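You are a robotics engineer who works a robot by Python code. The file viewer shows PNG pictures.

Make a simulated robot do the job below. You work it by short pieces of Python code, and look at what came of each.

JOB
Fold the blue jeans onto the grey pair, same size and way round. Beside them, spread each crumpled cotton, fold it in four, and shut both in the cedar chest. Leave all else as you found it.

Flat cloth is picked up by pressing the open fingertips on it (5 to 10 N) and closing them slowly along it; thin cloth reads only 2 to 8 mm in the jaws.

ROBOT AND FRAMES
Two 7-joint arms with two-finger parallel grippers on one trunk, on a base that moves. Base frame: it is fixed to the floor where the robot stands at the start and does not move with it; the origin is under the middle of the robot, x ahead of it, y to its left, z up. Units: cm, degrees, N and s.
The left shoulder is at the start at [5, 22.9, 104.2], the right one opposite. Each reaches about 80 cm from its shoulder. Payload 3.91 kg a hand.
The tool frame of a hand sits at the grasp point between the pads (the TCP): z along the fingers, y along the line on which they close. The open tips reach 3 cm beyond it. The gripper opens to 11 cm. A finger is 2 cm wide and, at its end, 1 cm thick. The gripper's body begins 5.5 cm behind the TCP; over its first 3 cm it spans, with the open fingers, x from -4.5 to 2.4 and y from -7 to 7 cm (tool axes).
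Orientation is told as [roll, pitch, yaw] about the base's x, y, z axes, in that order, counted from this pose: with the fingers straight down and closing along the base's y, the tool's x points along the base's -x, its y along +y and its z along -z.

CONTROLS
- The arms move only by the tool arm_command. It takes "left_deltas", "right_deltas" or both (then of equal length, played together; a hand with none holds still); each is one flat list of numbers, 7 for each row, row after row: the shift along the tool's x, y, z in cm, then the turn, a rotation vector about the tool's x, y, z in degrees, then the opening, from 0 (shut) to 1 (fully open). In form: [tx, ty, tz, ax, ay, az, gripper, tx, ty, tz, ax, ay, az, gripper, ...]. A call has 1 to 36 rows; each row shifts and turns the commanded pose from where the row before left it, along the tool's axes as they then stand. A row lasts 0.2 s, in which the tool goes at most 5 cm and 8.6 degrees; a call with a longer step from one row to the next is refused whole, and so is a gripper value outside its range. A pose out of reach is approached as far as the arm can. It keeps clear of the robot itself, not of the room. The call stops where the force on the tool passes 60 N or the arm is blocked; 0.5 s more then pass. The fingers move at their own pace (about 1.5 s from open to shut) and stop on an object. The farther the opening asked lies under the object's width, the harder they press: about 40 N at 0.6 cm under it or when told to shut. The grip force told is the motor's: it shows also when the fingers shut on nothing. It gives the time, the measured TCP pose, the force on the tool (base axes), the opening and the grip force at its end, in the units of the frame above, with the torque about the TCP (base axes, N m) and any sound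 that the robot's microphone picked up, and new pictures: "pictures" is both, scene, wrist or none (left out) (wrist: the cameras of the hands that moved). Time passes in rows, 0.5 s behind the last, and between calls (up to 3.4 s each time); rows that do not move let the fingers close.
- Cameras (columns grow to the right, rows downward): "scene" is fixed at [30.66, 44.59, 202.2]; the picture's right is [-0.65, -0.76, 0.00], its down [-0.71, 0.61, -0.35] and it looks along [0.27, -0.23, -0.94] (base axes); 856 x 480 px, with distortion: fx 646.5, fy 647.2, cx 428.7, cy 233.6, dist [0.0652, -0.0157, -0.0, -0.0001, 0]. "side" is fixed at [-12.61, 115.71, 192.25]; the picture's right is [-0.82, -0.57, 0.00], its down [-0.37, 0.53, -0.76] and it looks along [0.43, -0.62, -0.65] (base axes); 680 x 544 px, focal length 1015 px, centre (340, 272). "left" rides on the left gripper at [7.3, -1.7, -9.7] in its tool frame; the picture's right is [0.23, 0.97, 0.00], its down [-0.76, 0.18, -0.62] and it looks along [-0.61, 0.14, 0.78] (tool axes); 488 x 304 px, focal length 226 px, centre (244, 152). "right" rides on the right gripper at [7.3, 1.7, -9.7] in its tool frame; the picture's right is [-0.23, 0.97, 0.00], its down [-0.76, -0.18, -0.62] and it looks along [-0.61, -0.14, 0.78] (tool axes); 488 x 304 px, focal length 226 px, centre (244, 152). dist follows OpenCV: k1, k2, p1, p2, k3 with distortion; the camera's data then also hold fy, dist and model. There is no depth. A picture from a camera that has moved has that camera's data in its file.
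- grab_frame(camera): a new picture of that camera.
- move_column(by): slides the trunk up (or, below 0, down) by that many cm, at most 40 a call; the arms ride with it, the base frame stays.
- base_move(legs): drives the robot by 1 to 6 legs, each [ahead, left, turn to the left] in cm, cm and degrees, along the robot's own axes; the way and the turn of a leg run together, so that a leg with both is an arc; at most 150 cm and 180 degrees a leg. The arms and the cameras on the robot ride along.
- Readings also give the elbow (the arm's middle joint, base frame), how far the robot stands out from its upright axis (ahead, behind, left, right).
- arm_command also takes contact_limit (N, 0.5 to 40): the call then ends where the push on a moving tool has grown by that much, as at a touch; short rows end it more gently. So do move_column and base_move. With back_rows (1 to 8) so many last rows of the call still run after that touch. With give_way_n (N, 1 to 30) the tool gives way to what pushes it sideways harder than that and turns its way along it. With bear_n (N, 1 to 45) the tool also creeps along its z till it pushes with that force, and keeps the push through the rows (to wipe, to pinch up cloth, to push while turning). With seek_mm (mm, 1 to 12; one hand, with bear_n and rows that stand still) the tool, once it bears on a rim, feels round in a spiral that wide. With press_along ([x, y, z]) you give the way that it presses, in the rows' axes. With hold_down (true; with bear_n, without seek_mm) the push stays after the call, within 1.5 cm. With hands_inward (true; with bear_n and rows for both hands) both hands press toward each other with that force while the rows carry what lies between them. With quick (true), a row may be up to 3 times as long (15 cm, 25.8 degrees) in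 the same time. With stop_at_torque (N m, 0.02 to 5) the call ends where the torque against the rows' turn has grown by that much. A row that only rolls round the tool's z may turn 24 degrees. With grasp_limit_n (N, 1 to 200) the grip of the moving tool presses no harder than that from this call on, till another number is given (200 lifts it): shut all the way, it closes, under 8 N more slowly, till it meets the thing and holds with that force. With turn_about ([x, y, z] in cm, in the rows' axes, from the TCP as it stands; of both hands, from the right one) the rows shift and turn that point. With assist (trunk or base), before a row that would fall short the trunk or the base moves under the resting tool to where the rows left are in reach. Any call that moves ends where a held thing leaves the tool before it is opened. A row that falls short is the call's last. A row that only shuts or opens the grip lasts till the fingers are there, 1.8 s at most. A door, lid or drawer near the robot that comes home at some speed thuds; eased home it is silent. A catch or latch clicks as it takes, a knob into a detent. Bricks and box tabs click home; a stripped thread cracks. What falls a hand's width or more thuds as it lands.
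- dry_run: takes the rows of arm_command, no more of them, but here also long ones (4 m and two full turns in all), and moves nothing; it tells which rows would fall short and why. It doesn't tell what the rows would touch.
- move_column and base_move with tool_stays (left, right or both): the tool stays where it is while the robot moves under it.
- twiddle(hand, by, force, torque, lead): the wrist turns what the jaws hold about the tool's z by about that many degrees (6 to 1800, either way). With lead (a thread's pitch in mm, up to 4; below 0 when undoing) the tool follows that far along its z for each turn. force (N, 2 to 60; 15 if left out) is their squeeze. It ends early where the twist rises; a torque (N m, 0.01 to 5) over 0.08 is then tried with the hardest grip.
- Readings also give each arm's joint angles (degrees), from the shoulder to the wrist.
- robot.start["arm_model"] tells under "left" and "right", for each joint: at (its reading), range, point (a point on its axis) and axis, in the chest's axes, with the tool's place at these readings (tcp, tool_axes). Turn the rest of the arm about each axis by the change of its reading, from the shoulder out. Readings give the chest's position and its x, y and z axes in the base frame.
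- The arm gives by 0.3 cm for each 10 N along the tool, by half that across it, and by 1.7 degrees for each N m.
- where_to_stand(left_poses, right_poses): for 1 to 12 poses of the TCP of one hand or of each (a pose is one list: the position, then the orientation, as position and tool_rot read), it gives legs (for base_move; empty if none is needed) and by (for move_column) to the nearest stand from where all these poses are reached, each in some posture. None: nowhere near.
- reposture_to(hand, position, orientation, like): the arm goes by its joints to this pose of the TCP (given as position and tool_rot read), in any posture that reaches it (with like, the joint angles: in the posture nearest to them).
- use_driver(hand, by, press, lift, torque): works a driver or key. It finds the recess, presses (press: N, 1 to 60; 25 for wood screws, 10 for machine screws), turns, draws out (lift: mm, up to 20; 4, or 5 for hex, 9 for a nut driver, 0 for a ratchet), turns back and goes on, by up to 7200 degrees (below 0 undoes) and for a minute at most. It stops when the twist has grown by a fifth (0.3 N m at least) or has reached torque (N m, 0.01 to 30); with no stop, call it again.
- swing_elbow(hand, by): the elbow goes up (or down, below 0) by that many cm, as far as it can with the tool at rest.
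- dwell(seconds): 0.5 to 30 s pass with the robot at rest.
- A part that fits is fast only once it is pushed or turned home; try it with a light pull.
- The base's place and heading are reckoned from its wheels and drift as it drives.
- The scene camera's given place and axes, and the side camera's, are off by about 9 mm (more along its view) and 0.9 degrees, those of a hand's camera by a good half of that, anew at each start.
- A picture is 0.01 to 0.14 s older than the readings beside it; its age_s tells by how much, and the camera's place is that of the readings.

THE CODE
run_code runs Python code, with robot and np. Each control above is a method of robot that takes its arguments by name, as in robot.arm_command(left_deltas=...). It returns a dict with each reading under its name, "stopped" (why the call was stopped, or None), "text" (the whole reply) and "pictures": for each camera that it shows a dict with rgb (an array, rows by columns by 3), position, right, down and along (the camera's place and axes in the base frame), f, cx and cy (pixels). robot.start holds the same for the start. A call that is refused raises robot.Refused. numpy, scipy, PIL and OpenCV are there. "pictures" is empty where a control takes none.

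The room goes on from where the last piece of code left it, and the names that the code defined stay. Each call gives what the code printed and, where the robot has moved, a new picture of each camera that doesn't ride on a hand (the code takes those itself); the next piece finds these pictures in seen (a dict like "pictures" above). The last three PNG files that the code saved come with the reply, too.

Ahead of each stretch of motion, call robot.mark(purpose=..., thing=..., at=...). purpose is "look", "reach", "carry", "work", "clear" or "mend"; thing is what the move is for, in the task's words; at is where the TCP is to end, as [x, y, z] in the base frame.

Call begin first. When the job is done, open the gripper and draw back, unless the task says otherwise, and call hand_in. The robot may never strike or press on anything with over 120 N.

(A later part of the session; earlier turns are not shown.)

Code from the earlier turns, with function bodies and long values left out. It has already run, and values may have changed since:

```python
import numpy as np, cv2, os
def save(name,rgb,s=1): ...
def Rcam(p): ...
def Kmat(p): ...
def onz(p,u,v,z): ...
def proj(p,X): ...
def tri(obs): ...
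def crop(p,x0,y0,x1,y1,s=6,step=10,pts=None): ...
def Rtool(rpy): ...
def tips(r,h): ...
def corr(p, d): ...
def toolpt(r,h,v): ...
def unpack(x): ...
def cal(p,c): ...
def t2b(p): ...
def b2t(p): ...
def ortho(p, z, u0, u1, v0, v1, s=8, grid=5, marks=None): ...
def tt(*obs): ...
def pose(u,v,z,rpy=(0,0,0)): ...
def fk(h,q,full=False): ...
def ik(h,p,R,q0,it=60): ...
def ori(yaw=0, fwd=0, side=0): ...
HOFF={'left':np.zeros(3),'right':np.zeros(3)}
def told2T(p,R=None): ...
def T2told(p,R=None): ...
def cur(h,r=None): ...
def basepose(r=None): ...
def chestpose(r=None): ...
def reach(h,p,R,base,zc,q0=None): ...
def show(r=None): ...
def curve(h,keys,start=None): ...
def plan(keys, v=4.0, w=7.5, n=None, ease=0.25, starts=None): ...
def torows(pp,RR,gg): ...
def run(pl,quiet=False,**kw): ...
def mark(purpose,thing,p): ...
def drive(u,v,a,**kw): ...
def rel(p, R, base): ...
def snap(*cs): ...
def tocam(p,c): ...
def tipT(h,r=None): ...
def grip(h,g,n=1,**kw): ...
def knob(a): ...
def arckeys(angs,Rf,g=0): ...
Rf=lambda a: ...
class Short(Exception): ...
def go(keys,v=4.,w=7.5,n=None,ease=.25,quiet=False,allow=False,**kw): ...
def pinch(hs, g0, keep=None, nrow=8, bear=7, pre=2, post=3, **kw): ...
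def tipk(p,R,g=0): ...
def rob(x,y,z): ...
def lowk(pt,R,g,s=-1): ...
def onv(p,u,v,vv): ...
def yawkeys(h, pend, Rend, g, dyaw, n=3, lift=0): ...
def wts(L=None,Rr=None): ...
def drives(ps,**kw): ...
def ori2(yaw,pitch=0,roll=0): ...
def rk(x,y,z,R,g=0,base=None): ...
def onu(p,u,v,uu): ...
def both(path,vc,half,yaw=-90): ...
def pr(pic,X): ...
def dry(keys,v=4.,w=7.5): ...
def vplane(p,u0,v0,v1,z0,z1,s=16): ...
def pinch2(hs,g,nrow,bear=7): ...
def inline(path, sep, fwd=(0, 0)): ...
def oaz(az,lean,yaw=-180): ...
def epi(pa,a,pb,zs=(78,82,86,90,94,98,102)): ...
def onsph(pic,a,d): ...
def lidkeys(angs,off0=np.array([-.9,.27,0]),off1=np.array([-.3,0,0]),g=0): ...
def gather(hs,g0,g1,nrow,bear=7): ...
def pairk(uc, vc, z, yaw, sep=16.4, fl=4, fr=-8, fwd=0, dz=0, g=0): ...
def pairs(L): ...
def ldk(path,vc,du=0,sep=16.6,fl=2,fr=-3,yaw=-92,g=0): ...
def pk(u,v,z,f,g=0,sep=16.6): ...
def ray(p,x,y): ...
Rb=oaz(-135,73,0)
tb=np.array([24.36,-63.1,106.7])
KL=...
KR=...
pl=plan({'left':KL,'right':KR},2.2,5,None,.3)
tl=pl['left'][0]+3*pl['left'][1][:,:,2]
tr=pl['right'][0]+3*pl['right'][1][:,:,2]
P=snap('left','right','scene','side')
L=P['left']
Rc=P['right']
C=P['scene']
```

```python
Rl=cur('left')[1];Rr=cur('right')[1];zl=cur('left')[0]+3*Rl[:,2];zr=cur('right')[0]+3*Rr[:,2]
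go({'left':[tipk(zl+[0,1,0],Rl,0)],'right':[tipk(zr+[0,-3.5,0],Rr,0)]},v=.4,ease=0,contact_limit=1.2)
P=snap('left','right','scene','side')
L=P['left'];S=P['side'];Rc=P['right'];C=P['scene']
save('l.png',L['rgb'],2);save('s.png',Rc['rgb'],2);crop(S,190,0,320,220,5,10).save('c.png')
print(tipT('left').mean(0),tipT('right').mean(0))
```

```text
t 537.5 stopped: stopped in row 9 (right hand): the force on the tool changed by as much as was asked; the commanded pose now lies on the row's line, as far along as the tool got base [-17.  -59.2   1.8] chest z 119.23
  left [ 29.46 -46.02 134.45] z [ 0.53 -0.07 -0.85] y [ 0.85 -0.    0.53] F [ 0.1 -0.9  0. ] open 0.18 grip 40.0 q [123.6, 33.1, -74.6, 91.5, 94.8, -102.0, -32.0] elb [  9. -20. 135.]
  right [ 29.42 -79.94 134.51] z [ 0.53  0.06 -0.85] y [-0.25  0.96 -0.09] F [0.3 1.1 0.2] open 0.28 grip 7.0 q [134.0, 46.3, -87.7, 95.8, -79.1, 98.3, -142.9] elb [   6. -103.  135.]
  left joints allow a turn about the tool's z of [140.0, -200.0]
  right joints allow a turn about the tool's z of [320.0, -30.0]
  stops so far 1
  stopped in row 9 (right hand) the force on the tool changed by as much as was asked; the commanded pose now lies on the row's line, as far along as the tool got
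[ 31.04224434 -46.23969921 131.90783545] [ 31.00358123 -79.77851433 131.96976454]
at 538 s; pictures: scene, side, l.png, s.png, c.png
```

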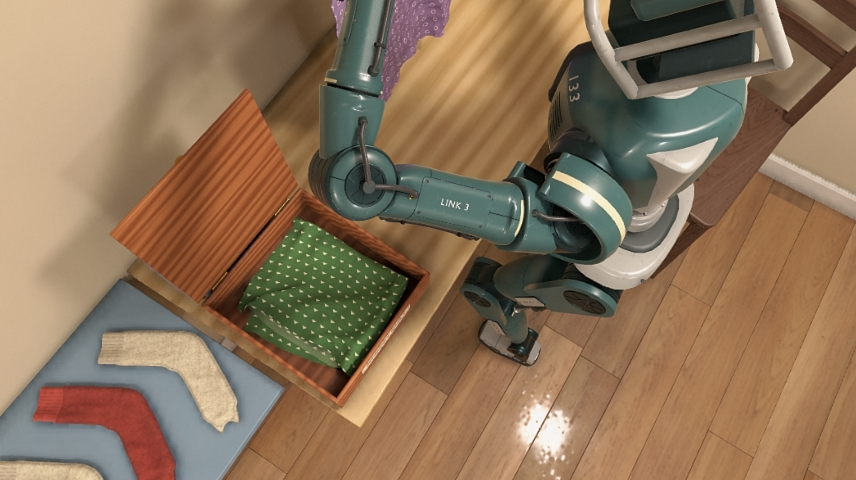

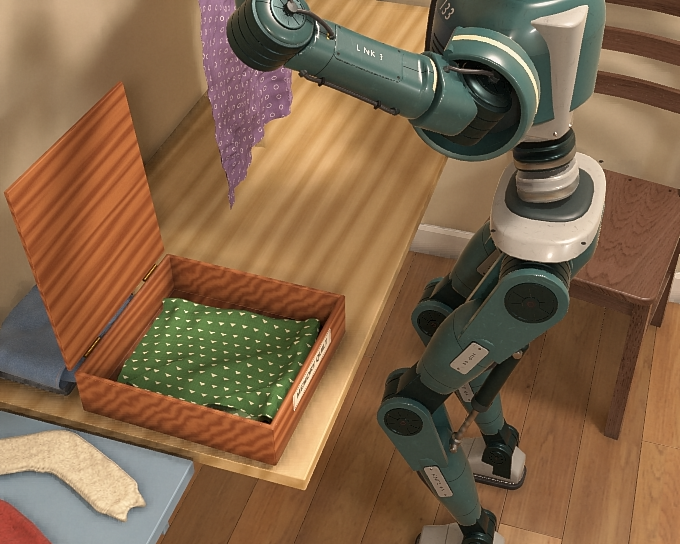

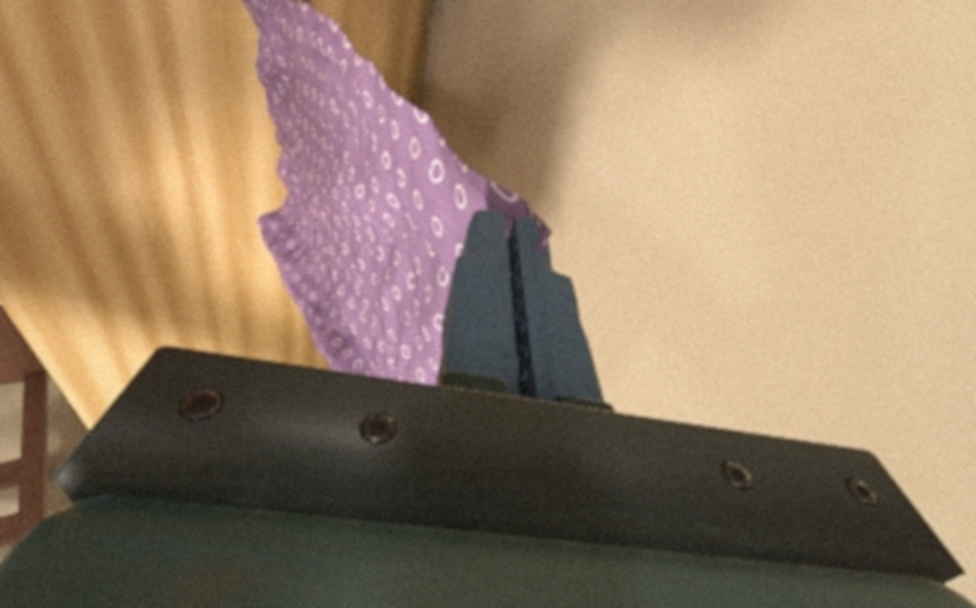

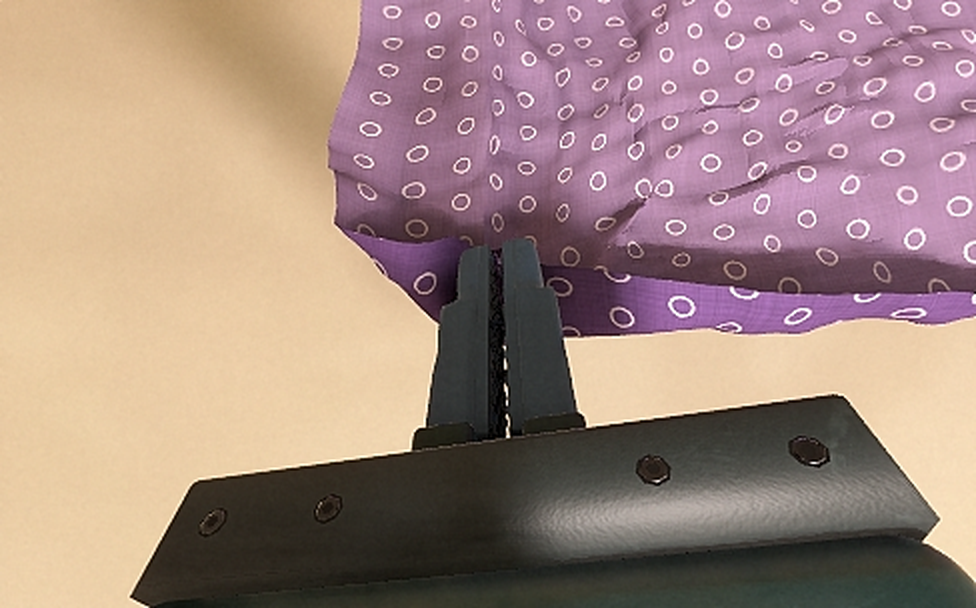

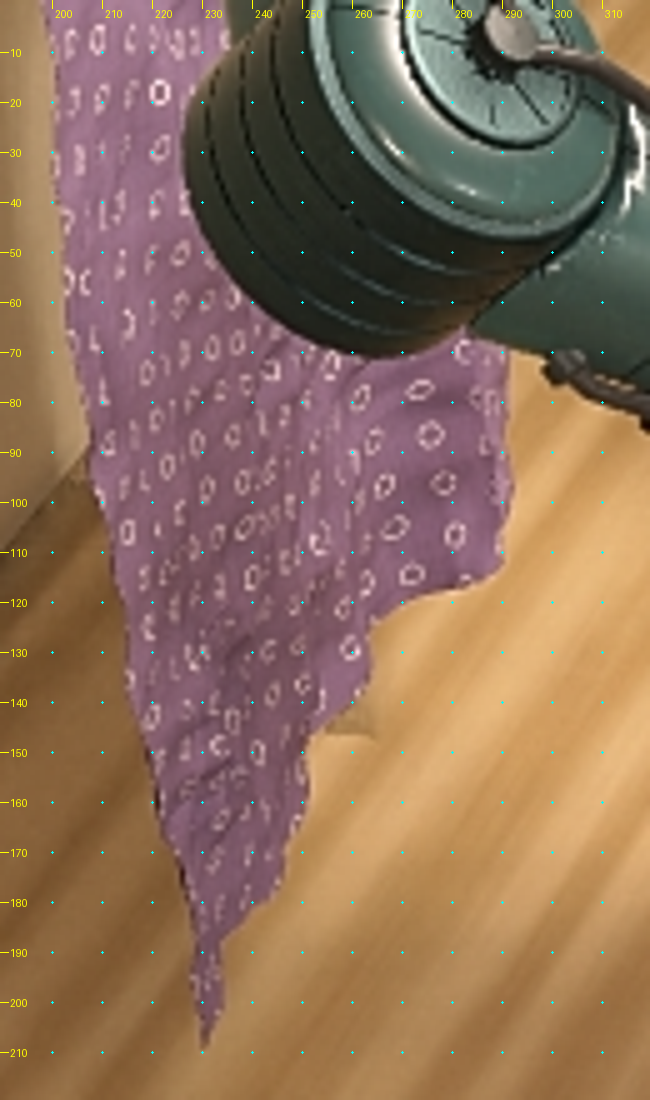

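```python
crop(C,360,0,470,120,8,10).save('c.png')
print('D',tt((S,289,114),(C,443,35),(L,130,110)))
print('C',epi(S,(230.5,209),C,zs=(78,80,82,84,86,88)))
print('C',epi(S,(230.5,209),L,zs=(78,80,82,84,86,88)))
```

```text
D (array([ 30.3, -76.8,  85.2]), [0.22, 0.36, 0.45])
C [(78, [33.6, -53.8, 78.0], [372.0, 122.0]), (80, [32.4, -51.4, 80.0], [370.0, 128.0]), (82, [31.3, -49.0, 82.0], [367.0, 135.0]), (84, [30.1, -46.7, 84.0], [365.0, 141.0]), (86, [28.9, -44.3, 86.0], [362.0, 148.0]), (88, [27.8, -41.9, 88.0], [359.0, 155.0])]
C [(78, [33.6, -53.8, 78.0], [127.0, 5.0]), (80, [32.4, -51.4, 80.0], [121.0, -6.0]), (82, [31.3, -49.0, 82.0], [115.0, -18.0]), (84, [30.1, -46.7, 84.0], [108.0, -33.0]), (86, [28.9, -44.3, 86.0], [100.0, -50.0]), (88, [27.8, -41.9, 88.0], [90.0, -70.0])]
at 538 s; pictures: c.png
```

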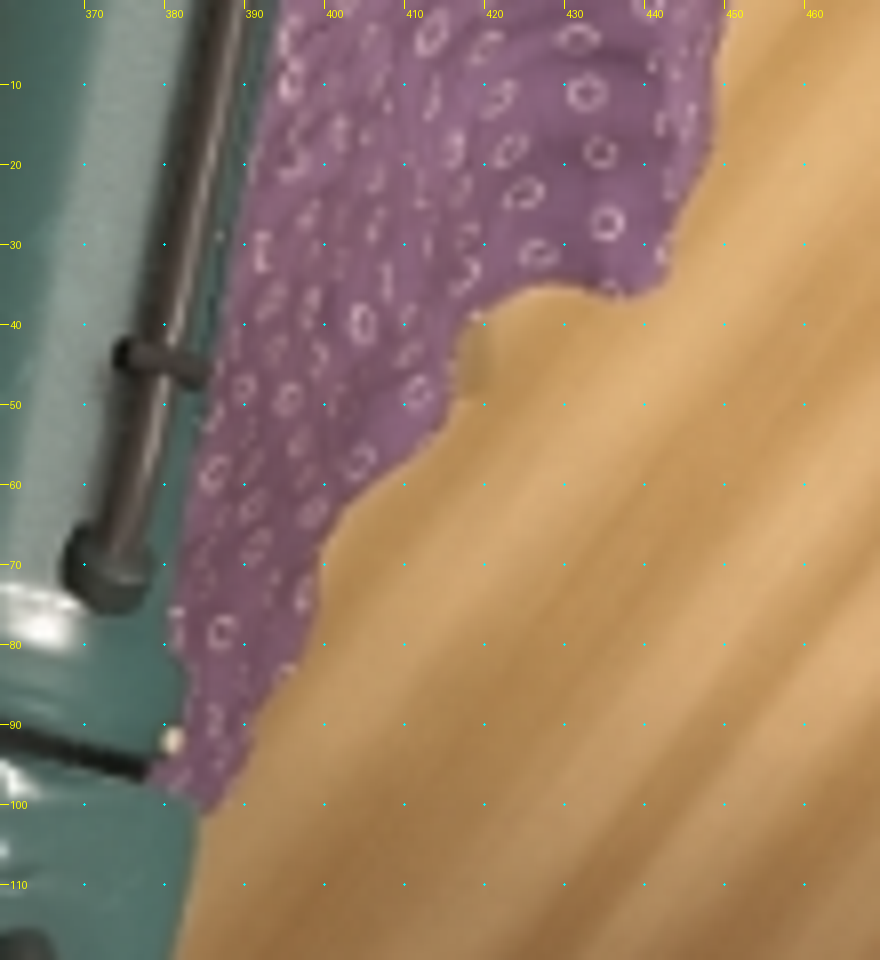

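```python
def lay(path,vl=-46.3,vr=-79.6,yr=15):
    return {'left':[tipk([u,vl,z],ori(-90,f,-3),0) for u,z,f in path],'right':[tipk([u,vr,z],ori(yr,f,2),0) for u,z,f in path]}
P1=[(42,130,35),(52.3,126.6,37)]
P2=[(49.3,122.9,35),(38,112.4,28),(24.5,99.4,19),(12,87.3,11),(6.2,82,7),(4.4,79.4,6)]
dry(lay(P1));dry(lay(P1+P2))
```

```text
8 every row is in reach
31 right hand would fall short: row 24, 25, 26 (row 24: joint 4 at its end (1 is at the shoulder); short by 2.5 cm and 1.0 degrees; the last pose is in reach with the trunk moved by 5.0 cm; with assist the robot looks for a place from which the rows are in reach)
at 538 s; pictures: scene, side
```

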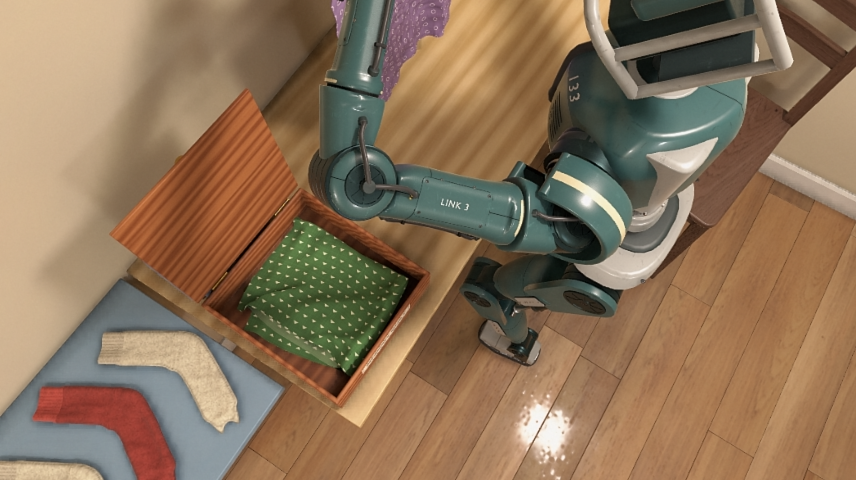

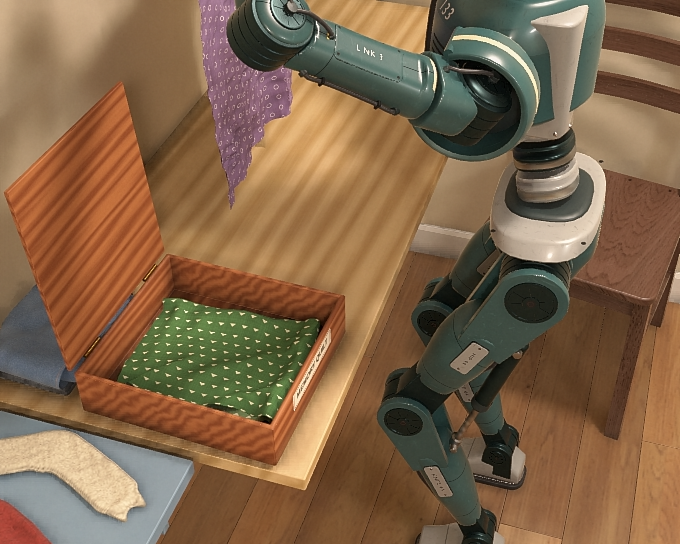

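```python
def lay(path,vl=-46.3,vr=-79.6,yr=15):
    return {'left':[tipk([u,vl,z],ori(-90,f,-3),0) for u,z,f,g in path],'right':[tipk([u,vr,z+.2*(z<85)],ori(yr,g,2),0) for u,z,f,g in path]}
P1=[(42,130,35,35),(52.3,126.6,37,37)]
P2=[(49.3,122.9,35,35),(38,112.4,28,27),(24.5,99.4,19,14),(12,87.3,10,0),(6.2,82,5,-6),(4.4,79.3,4,-7)]
d=dry(lay(P1+P2))
if 'every row is in reach' in d['text']:
    mark('work','purple cotton',[50.5,-63,129])
    go(lay(P1),v=1.8,w=3,ease=.45)
    P=snap('left','right','scene','side')
    L=P['left'];S=P['side'];Rc=P['right'];C=P['scene']
    save('l.png',L['rgb'],2);save('s.png',Rc['rgb'],2)
```

```text
31 every row is in reach
t 543.1 stopped: None base [-17.  -59.2   1.8] chest z 119.19
  left [ 50.42 -46.02 129.04] z [ 0.6  -0.05 -0.8 ] y [0.8 0.  0.6] F [-0.1 -0.3  0.2] open 0.18 grip 39.9 q [112.6, 12.9, -81.2, 45.5, 79.5, -81.9, -59.4] elb [ 15. -30. 131.]
  right [ 50.49 -79.69 129.06] z [ 0.6   0.03 -0.8 ] y [-0.23  0.97 -0.13] F [0.2 1.  0.4] open 0.28 grip 7.0 q [117.3, 25.7, -91.9, 53.4, -92.4, 79.6, -165.8] elb [ 15. -93. 132.]
  left joints allow a turn about the tool's z of [110.0, -230.0]
  right joints allow a turn about the tool's z of [340.0, 0.0]
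  stops so far 1
at 545 s; pictures: scene, side, l.png, s.png
```

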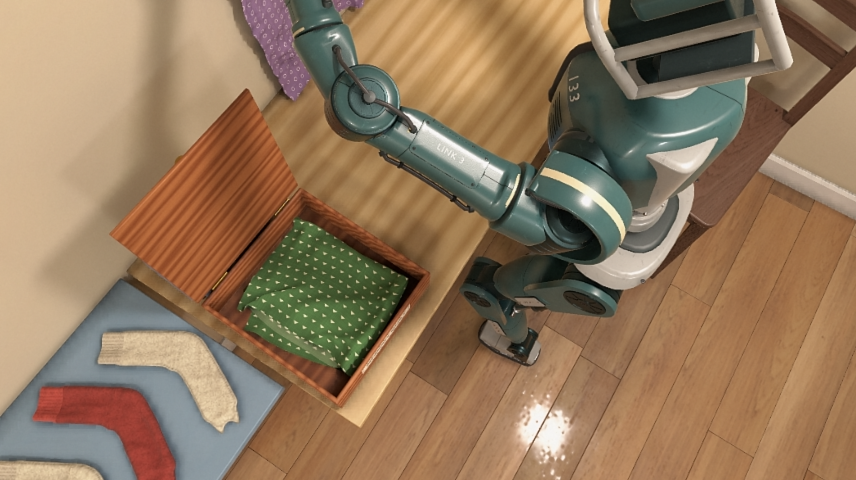

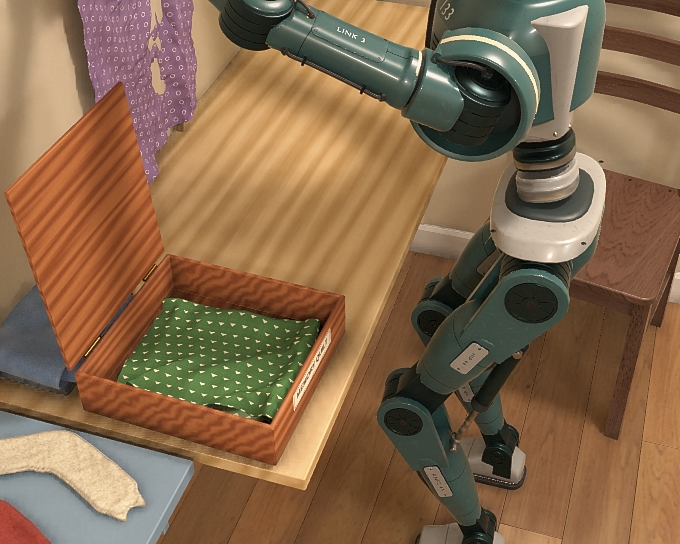

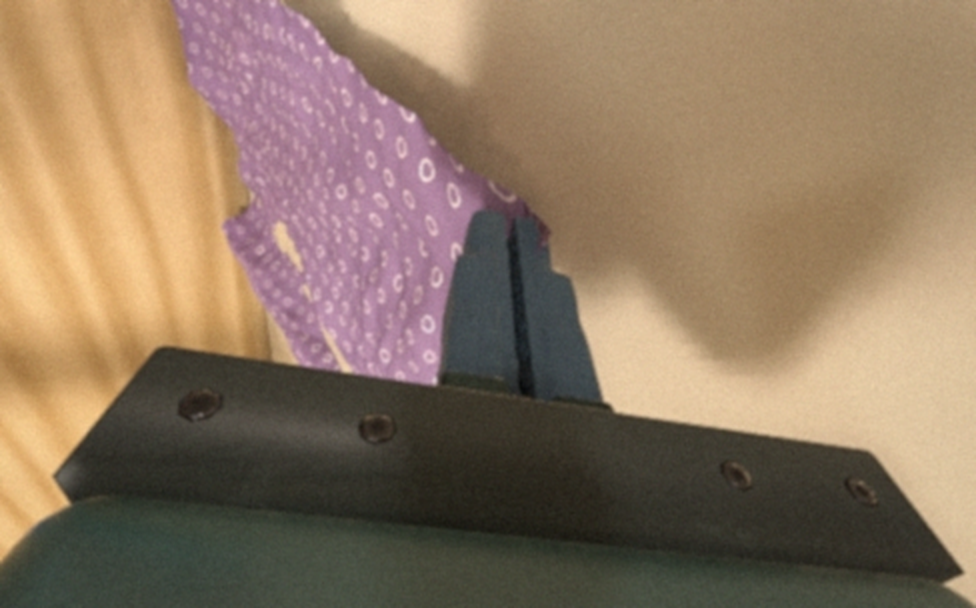

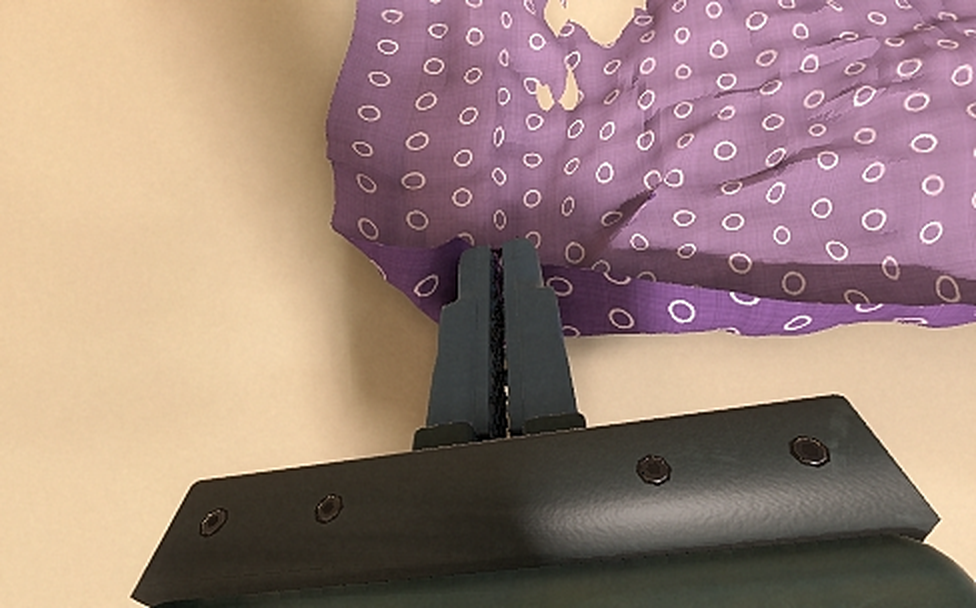

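```python
mark('work','purple cotton',[5,-63,83])
go(lay(P2[:-1]),v=2.2,w=3,ease=.3)
P=snap('left','right','scene','side')
L=P['left'];S=P['side'];Rc=P['right'];C=P['scene']
save('l.png',L['rgb'],2);save('s.png',Rc['rgb'],2)
ortho(S,78,-2,57,-92,-38,14,5).save('c.png')
```

```text
t 553.9 stopped: None base [-17.  -59.2   1.8] chest z 119.14
  left [  5.9  -46.35  85.09] z [ 0.08 -0.05 -1.  ] y [1.   0.   0.08] F [0.2 0.3 0.4] open 0.18 grip 40.2 q [69.2, 44.8, -111.6, 141.1, 46.6, -78.3, 11.9] elb [  8. -15. 110.]
  right [  6.63 -79.72  85.05] z [-0.1   0.04 -0.99] y [-0.25  0.96  0.06] F [0.2 0.4 0.3] open 0.28 grip 6.5 q [80.6, 60.9, -120.5, 139.2, -117.8, 67.8, -109.6] elb [   6. -108.  115.]
  left joints allow a turn about the tool's z of [210.0, -210.0]
  right joints allow a turn about the tool's z of [290.0, -70.0]
  stops so far 1
at 554 s; pictures: scene, side, l.png, s.png, c.png
```

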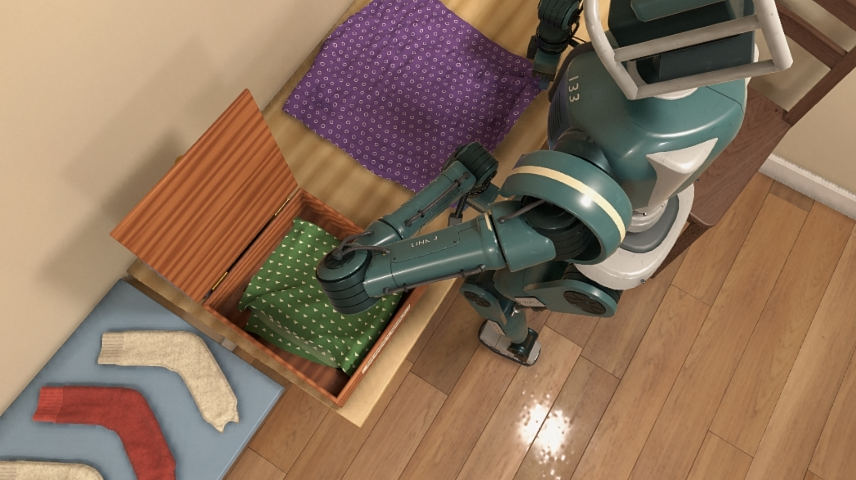

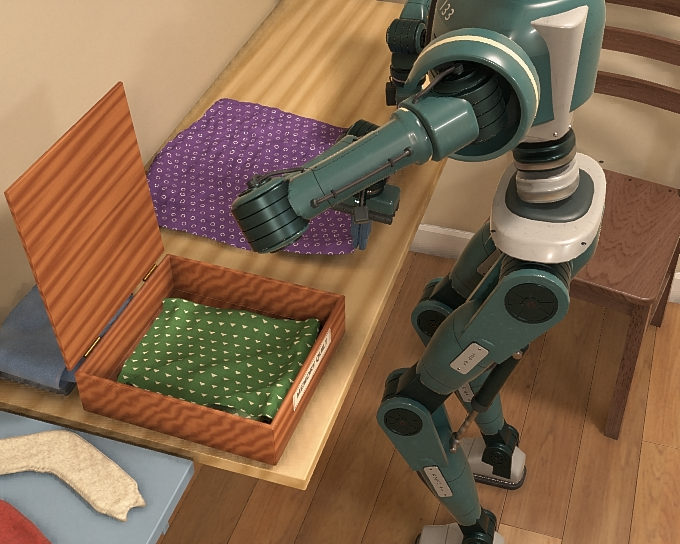

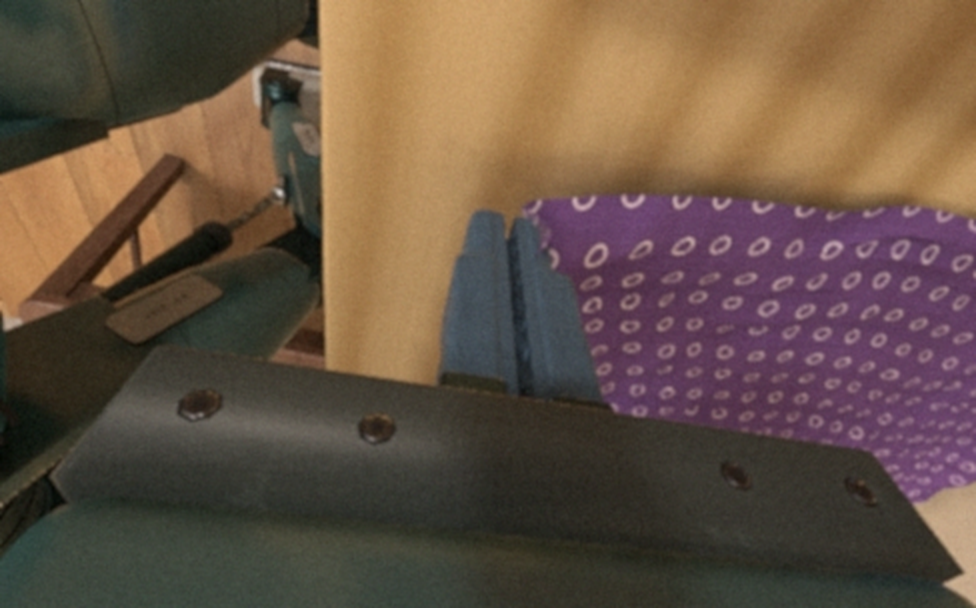

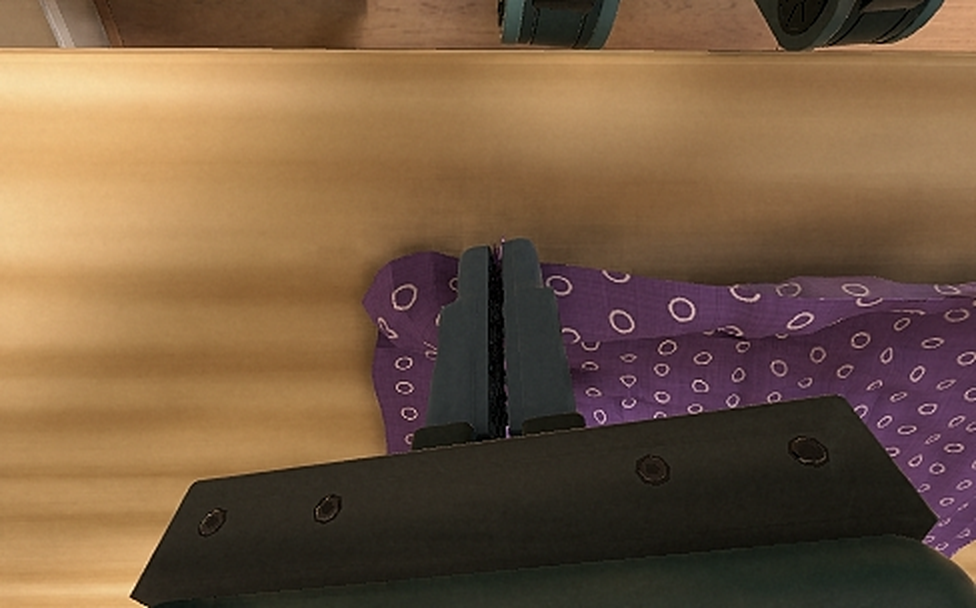

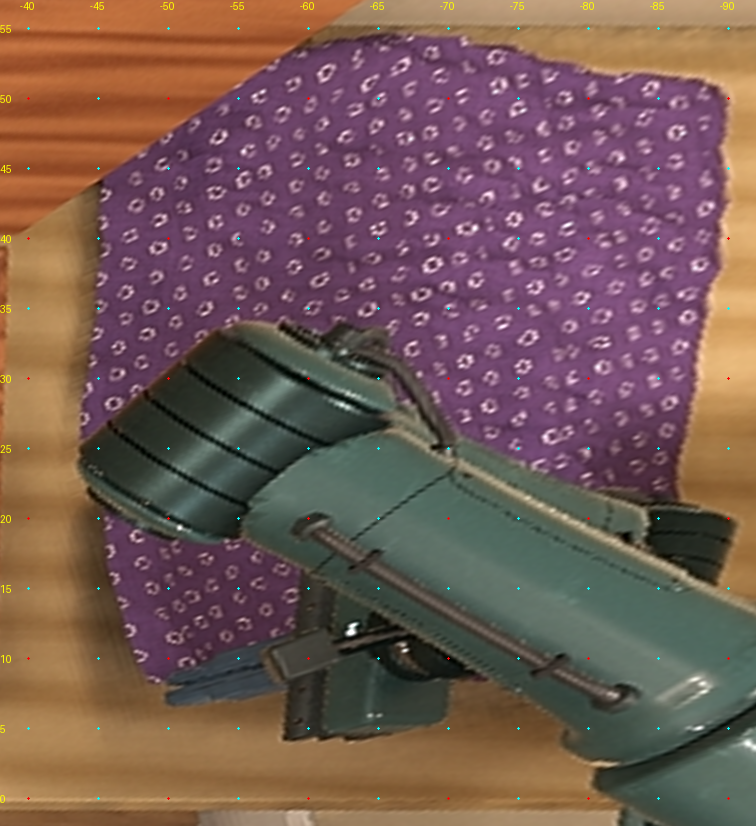

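```python
go({'left':[tipk([3.6,-46.2,79.0],ori(-90,4,-3),0)],'right':[tipk([5.0,-79.8,79.5],ori(15,-6,2),0)]},v=1.2,quiet=True)
mark('clear','purple cotton',[8,-63,97])
grip(['left','right'],.35,n=1)
KL=[tipk([2.6,-45.6,81],ori(-90,2,-3),.4),tipk([5,-44.5,88],ori(-90,0,-2),.35),tipk([14,-44,96],ori(-90,4,0),.29)]
KR=[tipk([4.6,-80.2,82],ori(14,-7,2),.4),tipk([8,-83,89],ori(-5,-6,2),.35),tipk([16,-88,96],ori(-35,0,0),.29)]
go({'left':KL,'right':KR},v=2.5,w=6)
P=snap('left','right','scene','side')
L=P['left'];S=P['side'];Rc=P['right'];C=P['scene']
save('s.png',Rc['rgb'],2)
ortho(S,78,-2,57,-95,-38,15,5).save('c.png');ortho(C,78,-2,57,-95,-38,15,5).save('l.png')
```

```text
t 556.3 stopped: None base [-17.  -59.2   1.8] chest z 119.14
  left [  3.34 -45.97  81.97] z [ 0.07 -0.05 -1.  ] y [1.   0.   0.07] F [0.2 0.5 0.3] open 3.88 grip 0.1 q [63.4, 44.6, -115.8, 140.1, 38.0, -77.4, 14.1] elb [  7. -15. 108.]
  right [  5.32 -79.92  82.42] z [-0.11  0.03 -0.99] y [-0.25  0.97  0.06] F [0.4 0.3 0.2] open 3.88 grip 0.0 q [75.9, 59.9, -122.6, 137.6, -123.7, 65.7, -107.7] elb [   6. -107.  114.]
  left_mean force [0.22, 0.09, 0.23]
  right_mean force [0.11, 0.72, 0.2]
  left joints allow a turn about the tool's z of [210.0, -50.0]
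  right joints allow a turn about the tool's z of [290.0, -70.0]
  stops so far 1
Traceback (most recent call last):
  File "code190", line 6, in <module>
    go({'left':KL,'right':KR},v=2.5,w=6)
    ~~^^^^^^^^^^^^^^^^^^^^^^^^^^^^^^^^^^
  File "code18", line 9, in go
    if 'every row is in reach' not in d['text'] and not allow: raise Short('NOT RUN: '+d['text'])
                                                               ^^^^^^^^^^^^^^^^^^^^^^^^^^^^^^^^^^
Short: NOT RUN: left hand would fall short: row 4, 5, 6, 7 (row 4: joint 4 at its end (1 is at the shoulder); short by 2.3 cm and 1.0 degrees; another posture of the arm reaches the last pose; with assist the robot looks for a place from which the rows are in reach)
at 556 s; pictures: scene, side
```

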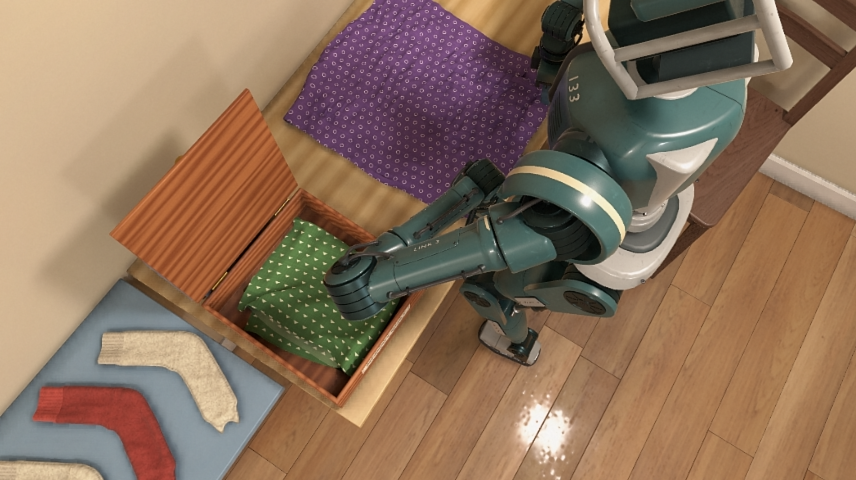

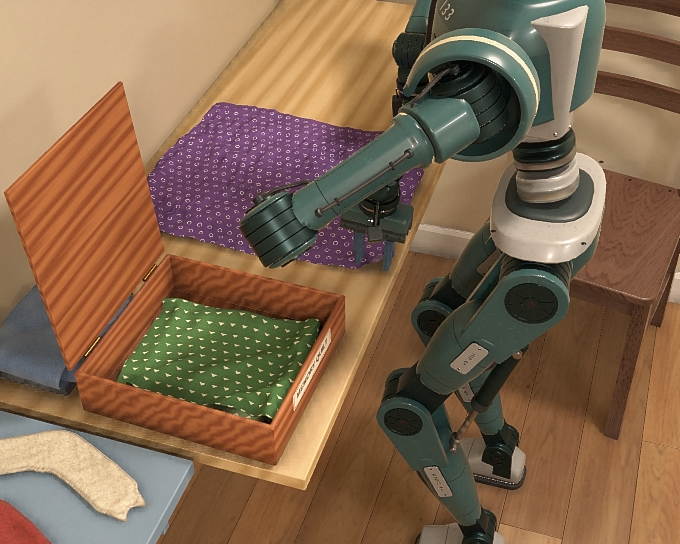

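```python
P=snap('left','right','scene','side')
L=P['left'];S=P['side'];Rc=P['right'];C=P['scene']
save('s.png',Rc['rgb'],2.4);save('l.png',L['rgb'],2)
ortho(S,78,-2,57,-95,-38,15,5).save('c.png')
```

```text
at 556 s; pictures: s.png, l.png, c.png
```

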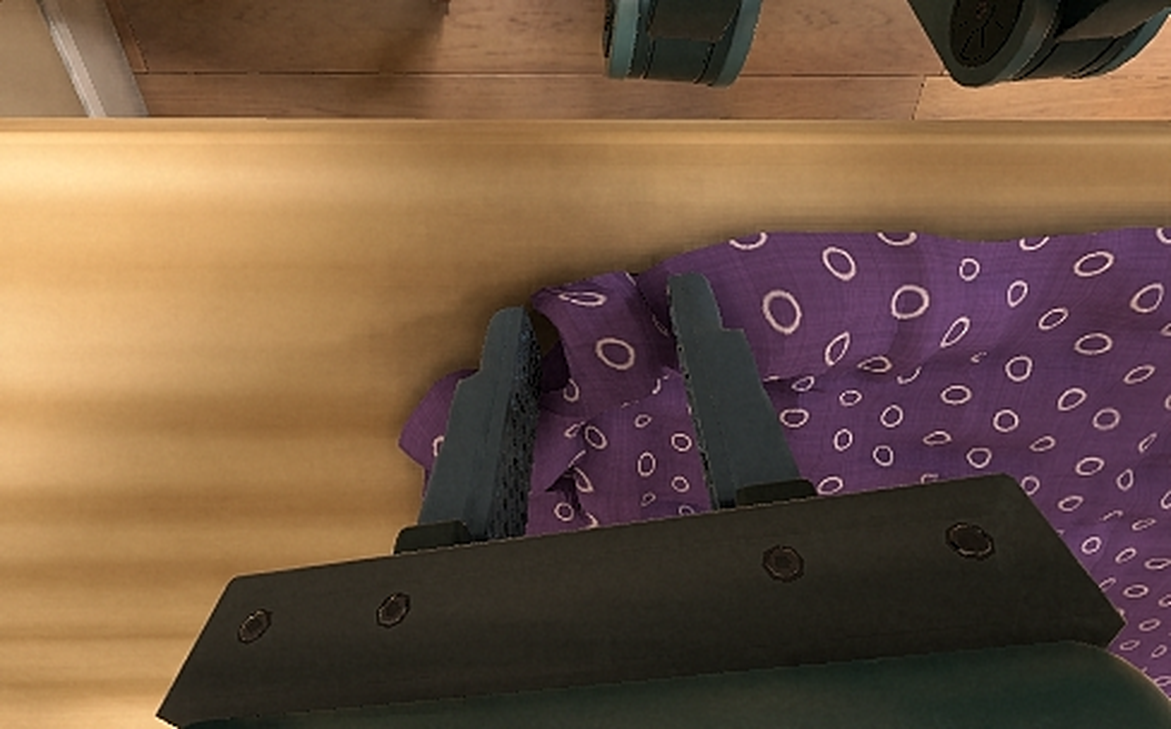

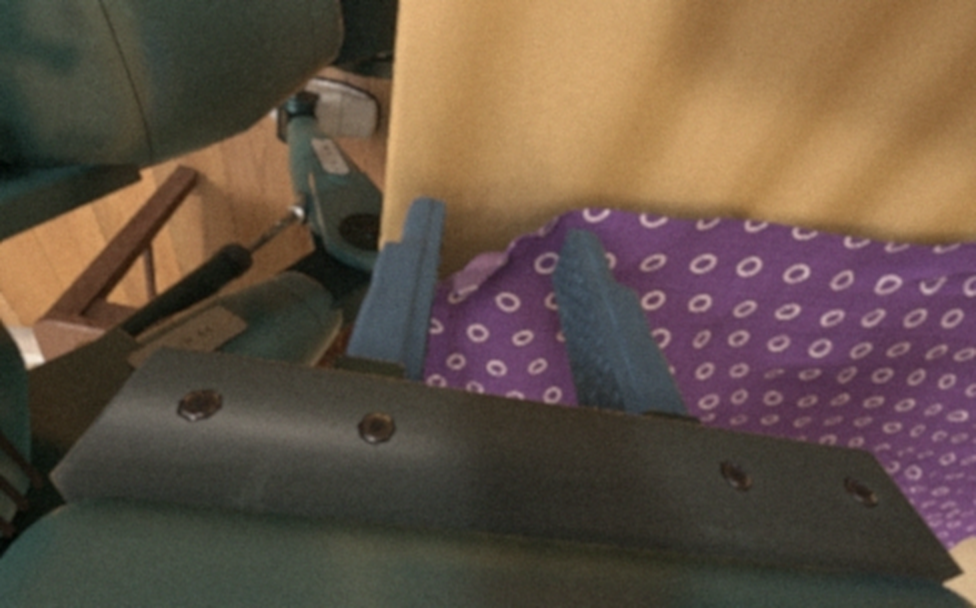

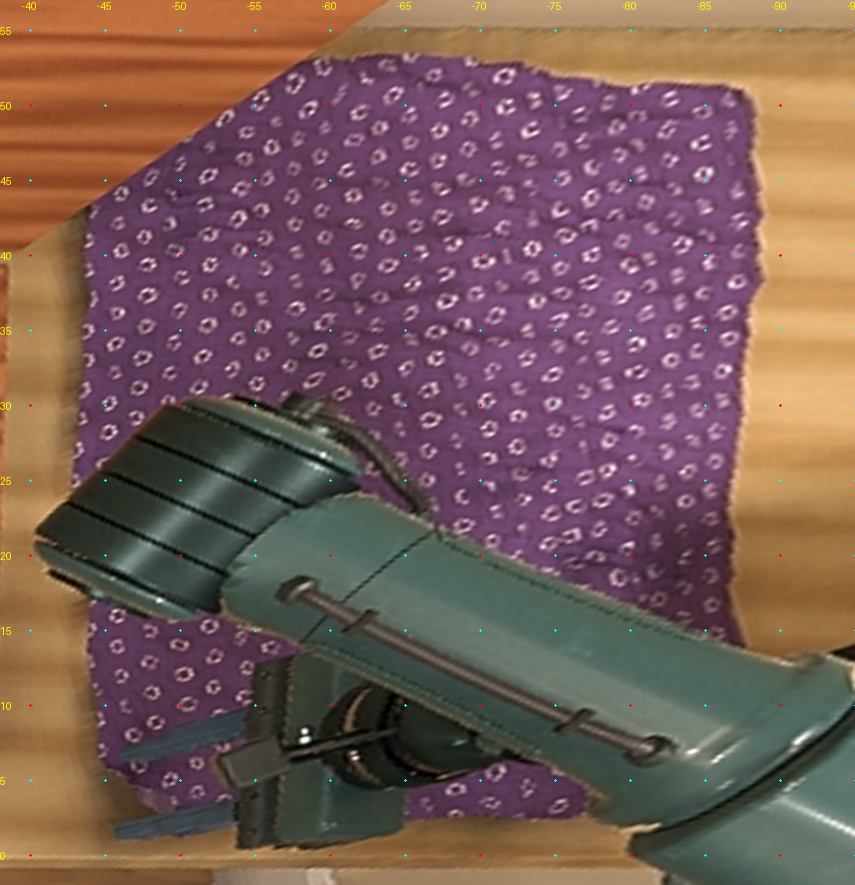

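```python
KL=[tipk([4.2,-45.2,81.6],ori(-90,0,-3),.45),tipk([9.5,-44,87],ori(-90,-2,0),.4),tipk([20,-43,93],ori(-90,2,0),.29)]
KR=[tipk([5.6,-80.4,83],ori(14,-8,2),.42),tipk([9,-83,88],ori(0,-8,2),.35),tipk([15,-87,93],ori(-25,-4,0),.29)]
go({'left':KL,'right':KR},v=2.5,w=6)
P=snap('left','right','scene','side')
L=P['left'];S=P['side'];Rc=P['right'];C=P['scene']
save('s.png',Rc['rgb'],2.4)
ortho(S,78,-2,57,-95,-38,15,5).save('c.png');ortho(C,78,-2,57,-95,-38,15,5).save('l.png')
```

```text
t 559.4 stopped: None base [-17.  -59.2   1.8] chest z 119.15
  left [ 19.99 -43.05  96.03] z [ 0.03 -0.   -1.  ] y [1.   0.   0.03] F [0.1 0.3 0.2] open 3.18 grip 0.1 q [89.4, 47.8, -97.7, 122.7, 83.5, -82.8, -16.0] elb [  9. -14. 119.]
  right [ 15.16 -86.94  96.03] z [-0.07 -0.01 -1.  ] y [ 0.42  0.91 -0.04] F [0.2 0.4 0.1] open 3.32 grip 0.0 q [98.5, 74.2, -108.7, 132.1, -92.0, 83.1, -95.8] elb [  -0. -111.  120.]
  left joints allow a turn about the tool's z of [150.0, -190.0]
  right joints allow a turn about the tool's z of [260.0, -70.0]
  stops so far 1
at 559 s; pictures: scene, side, s.png, c.png, l.png
```

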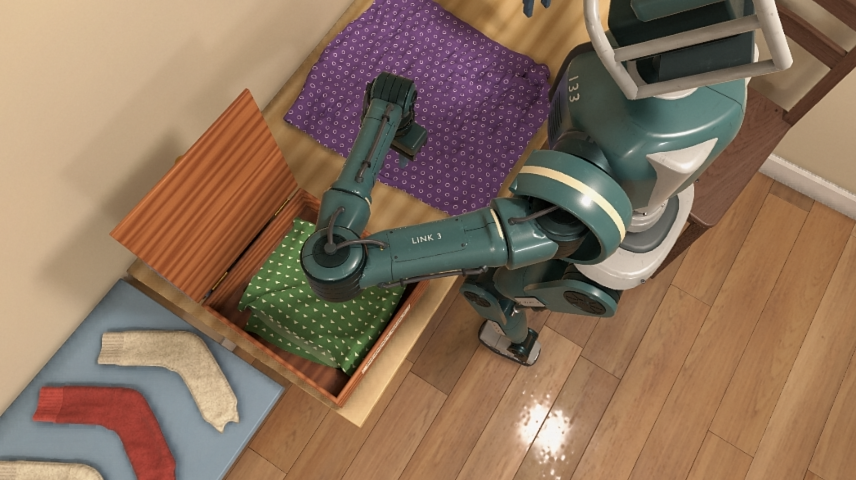

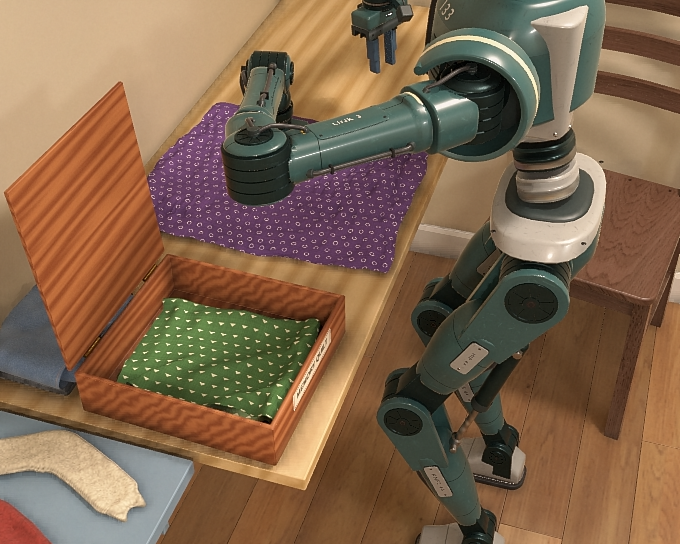

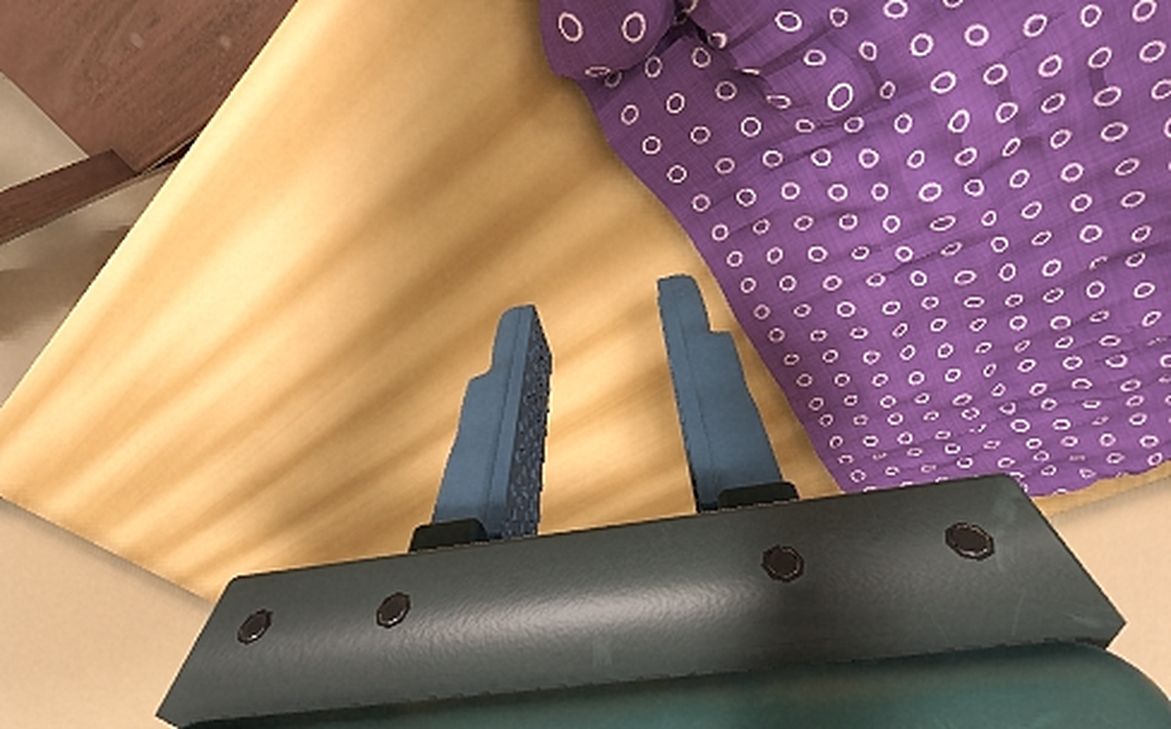

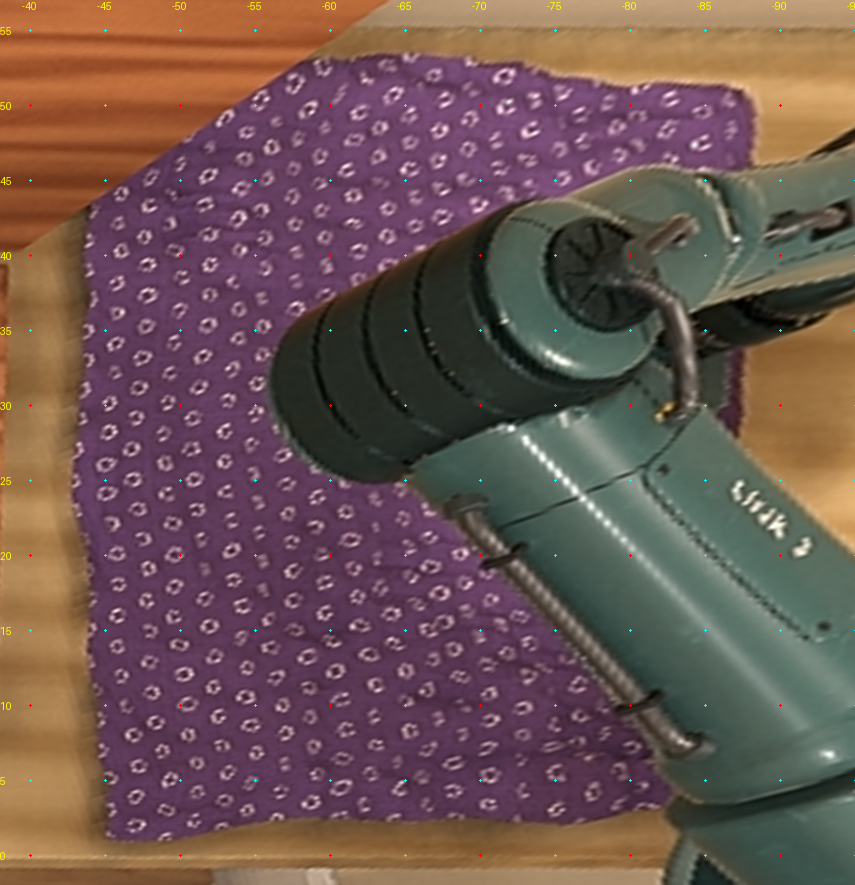

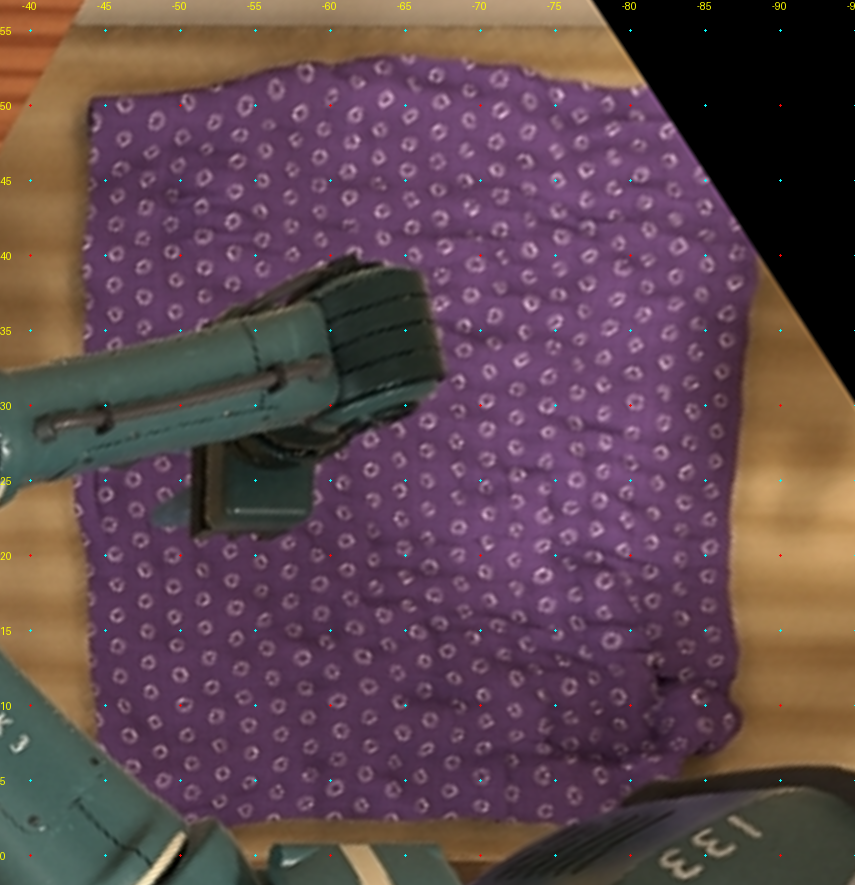

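```python
crop(Rc,200,0,380,100,6,10).save('s.png')
crop(C,500,45,570,115,14,10).save('c.png')
ortho(Rc,78.3,0,20,-92,-70,44,1).save('l.png')
```

```text
at 559 s; pictures: s.png, c.png, l.png
```

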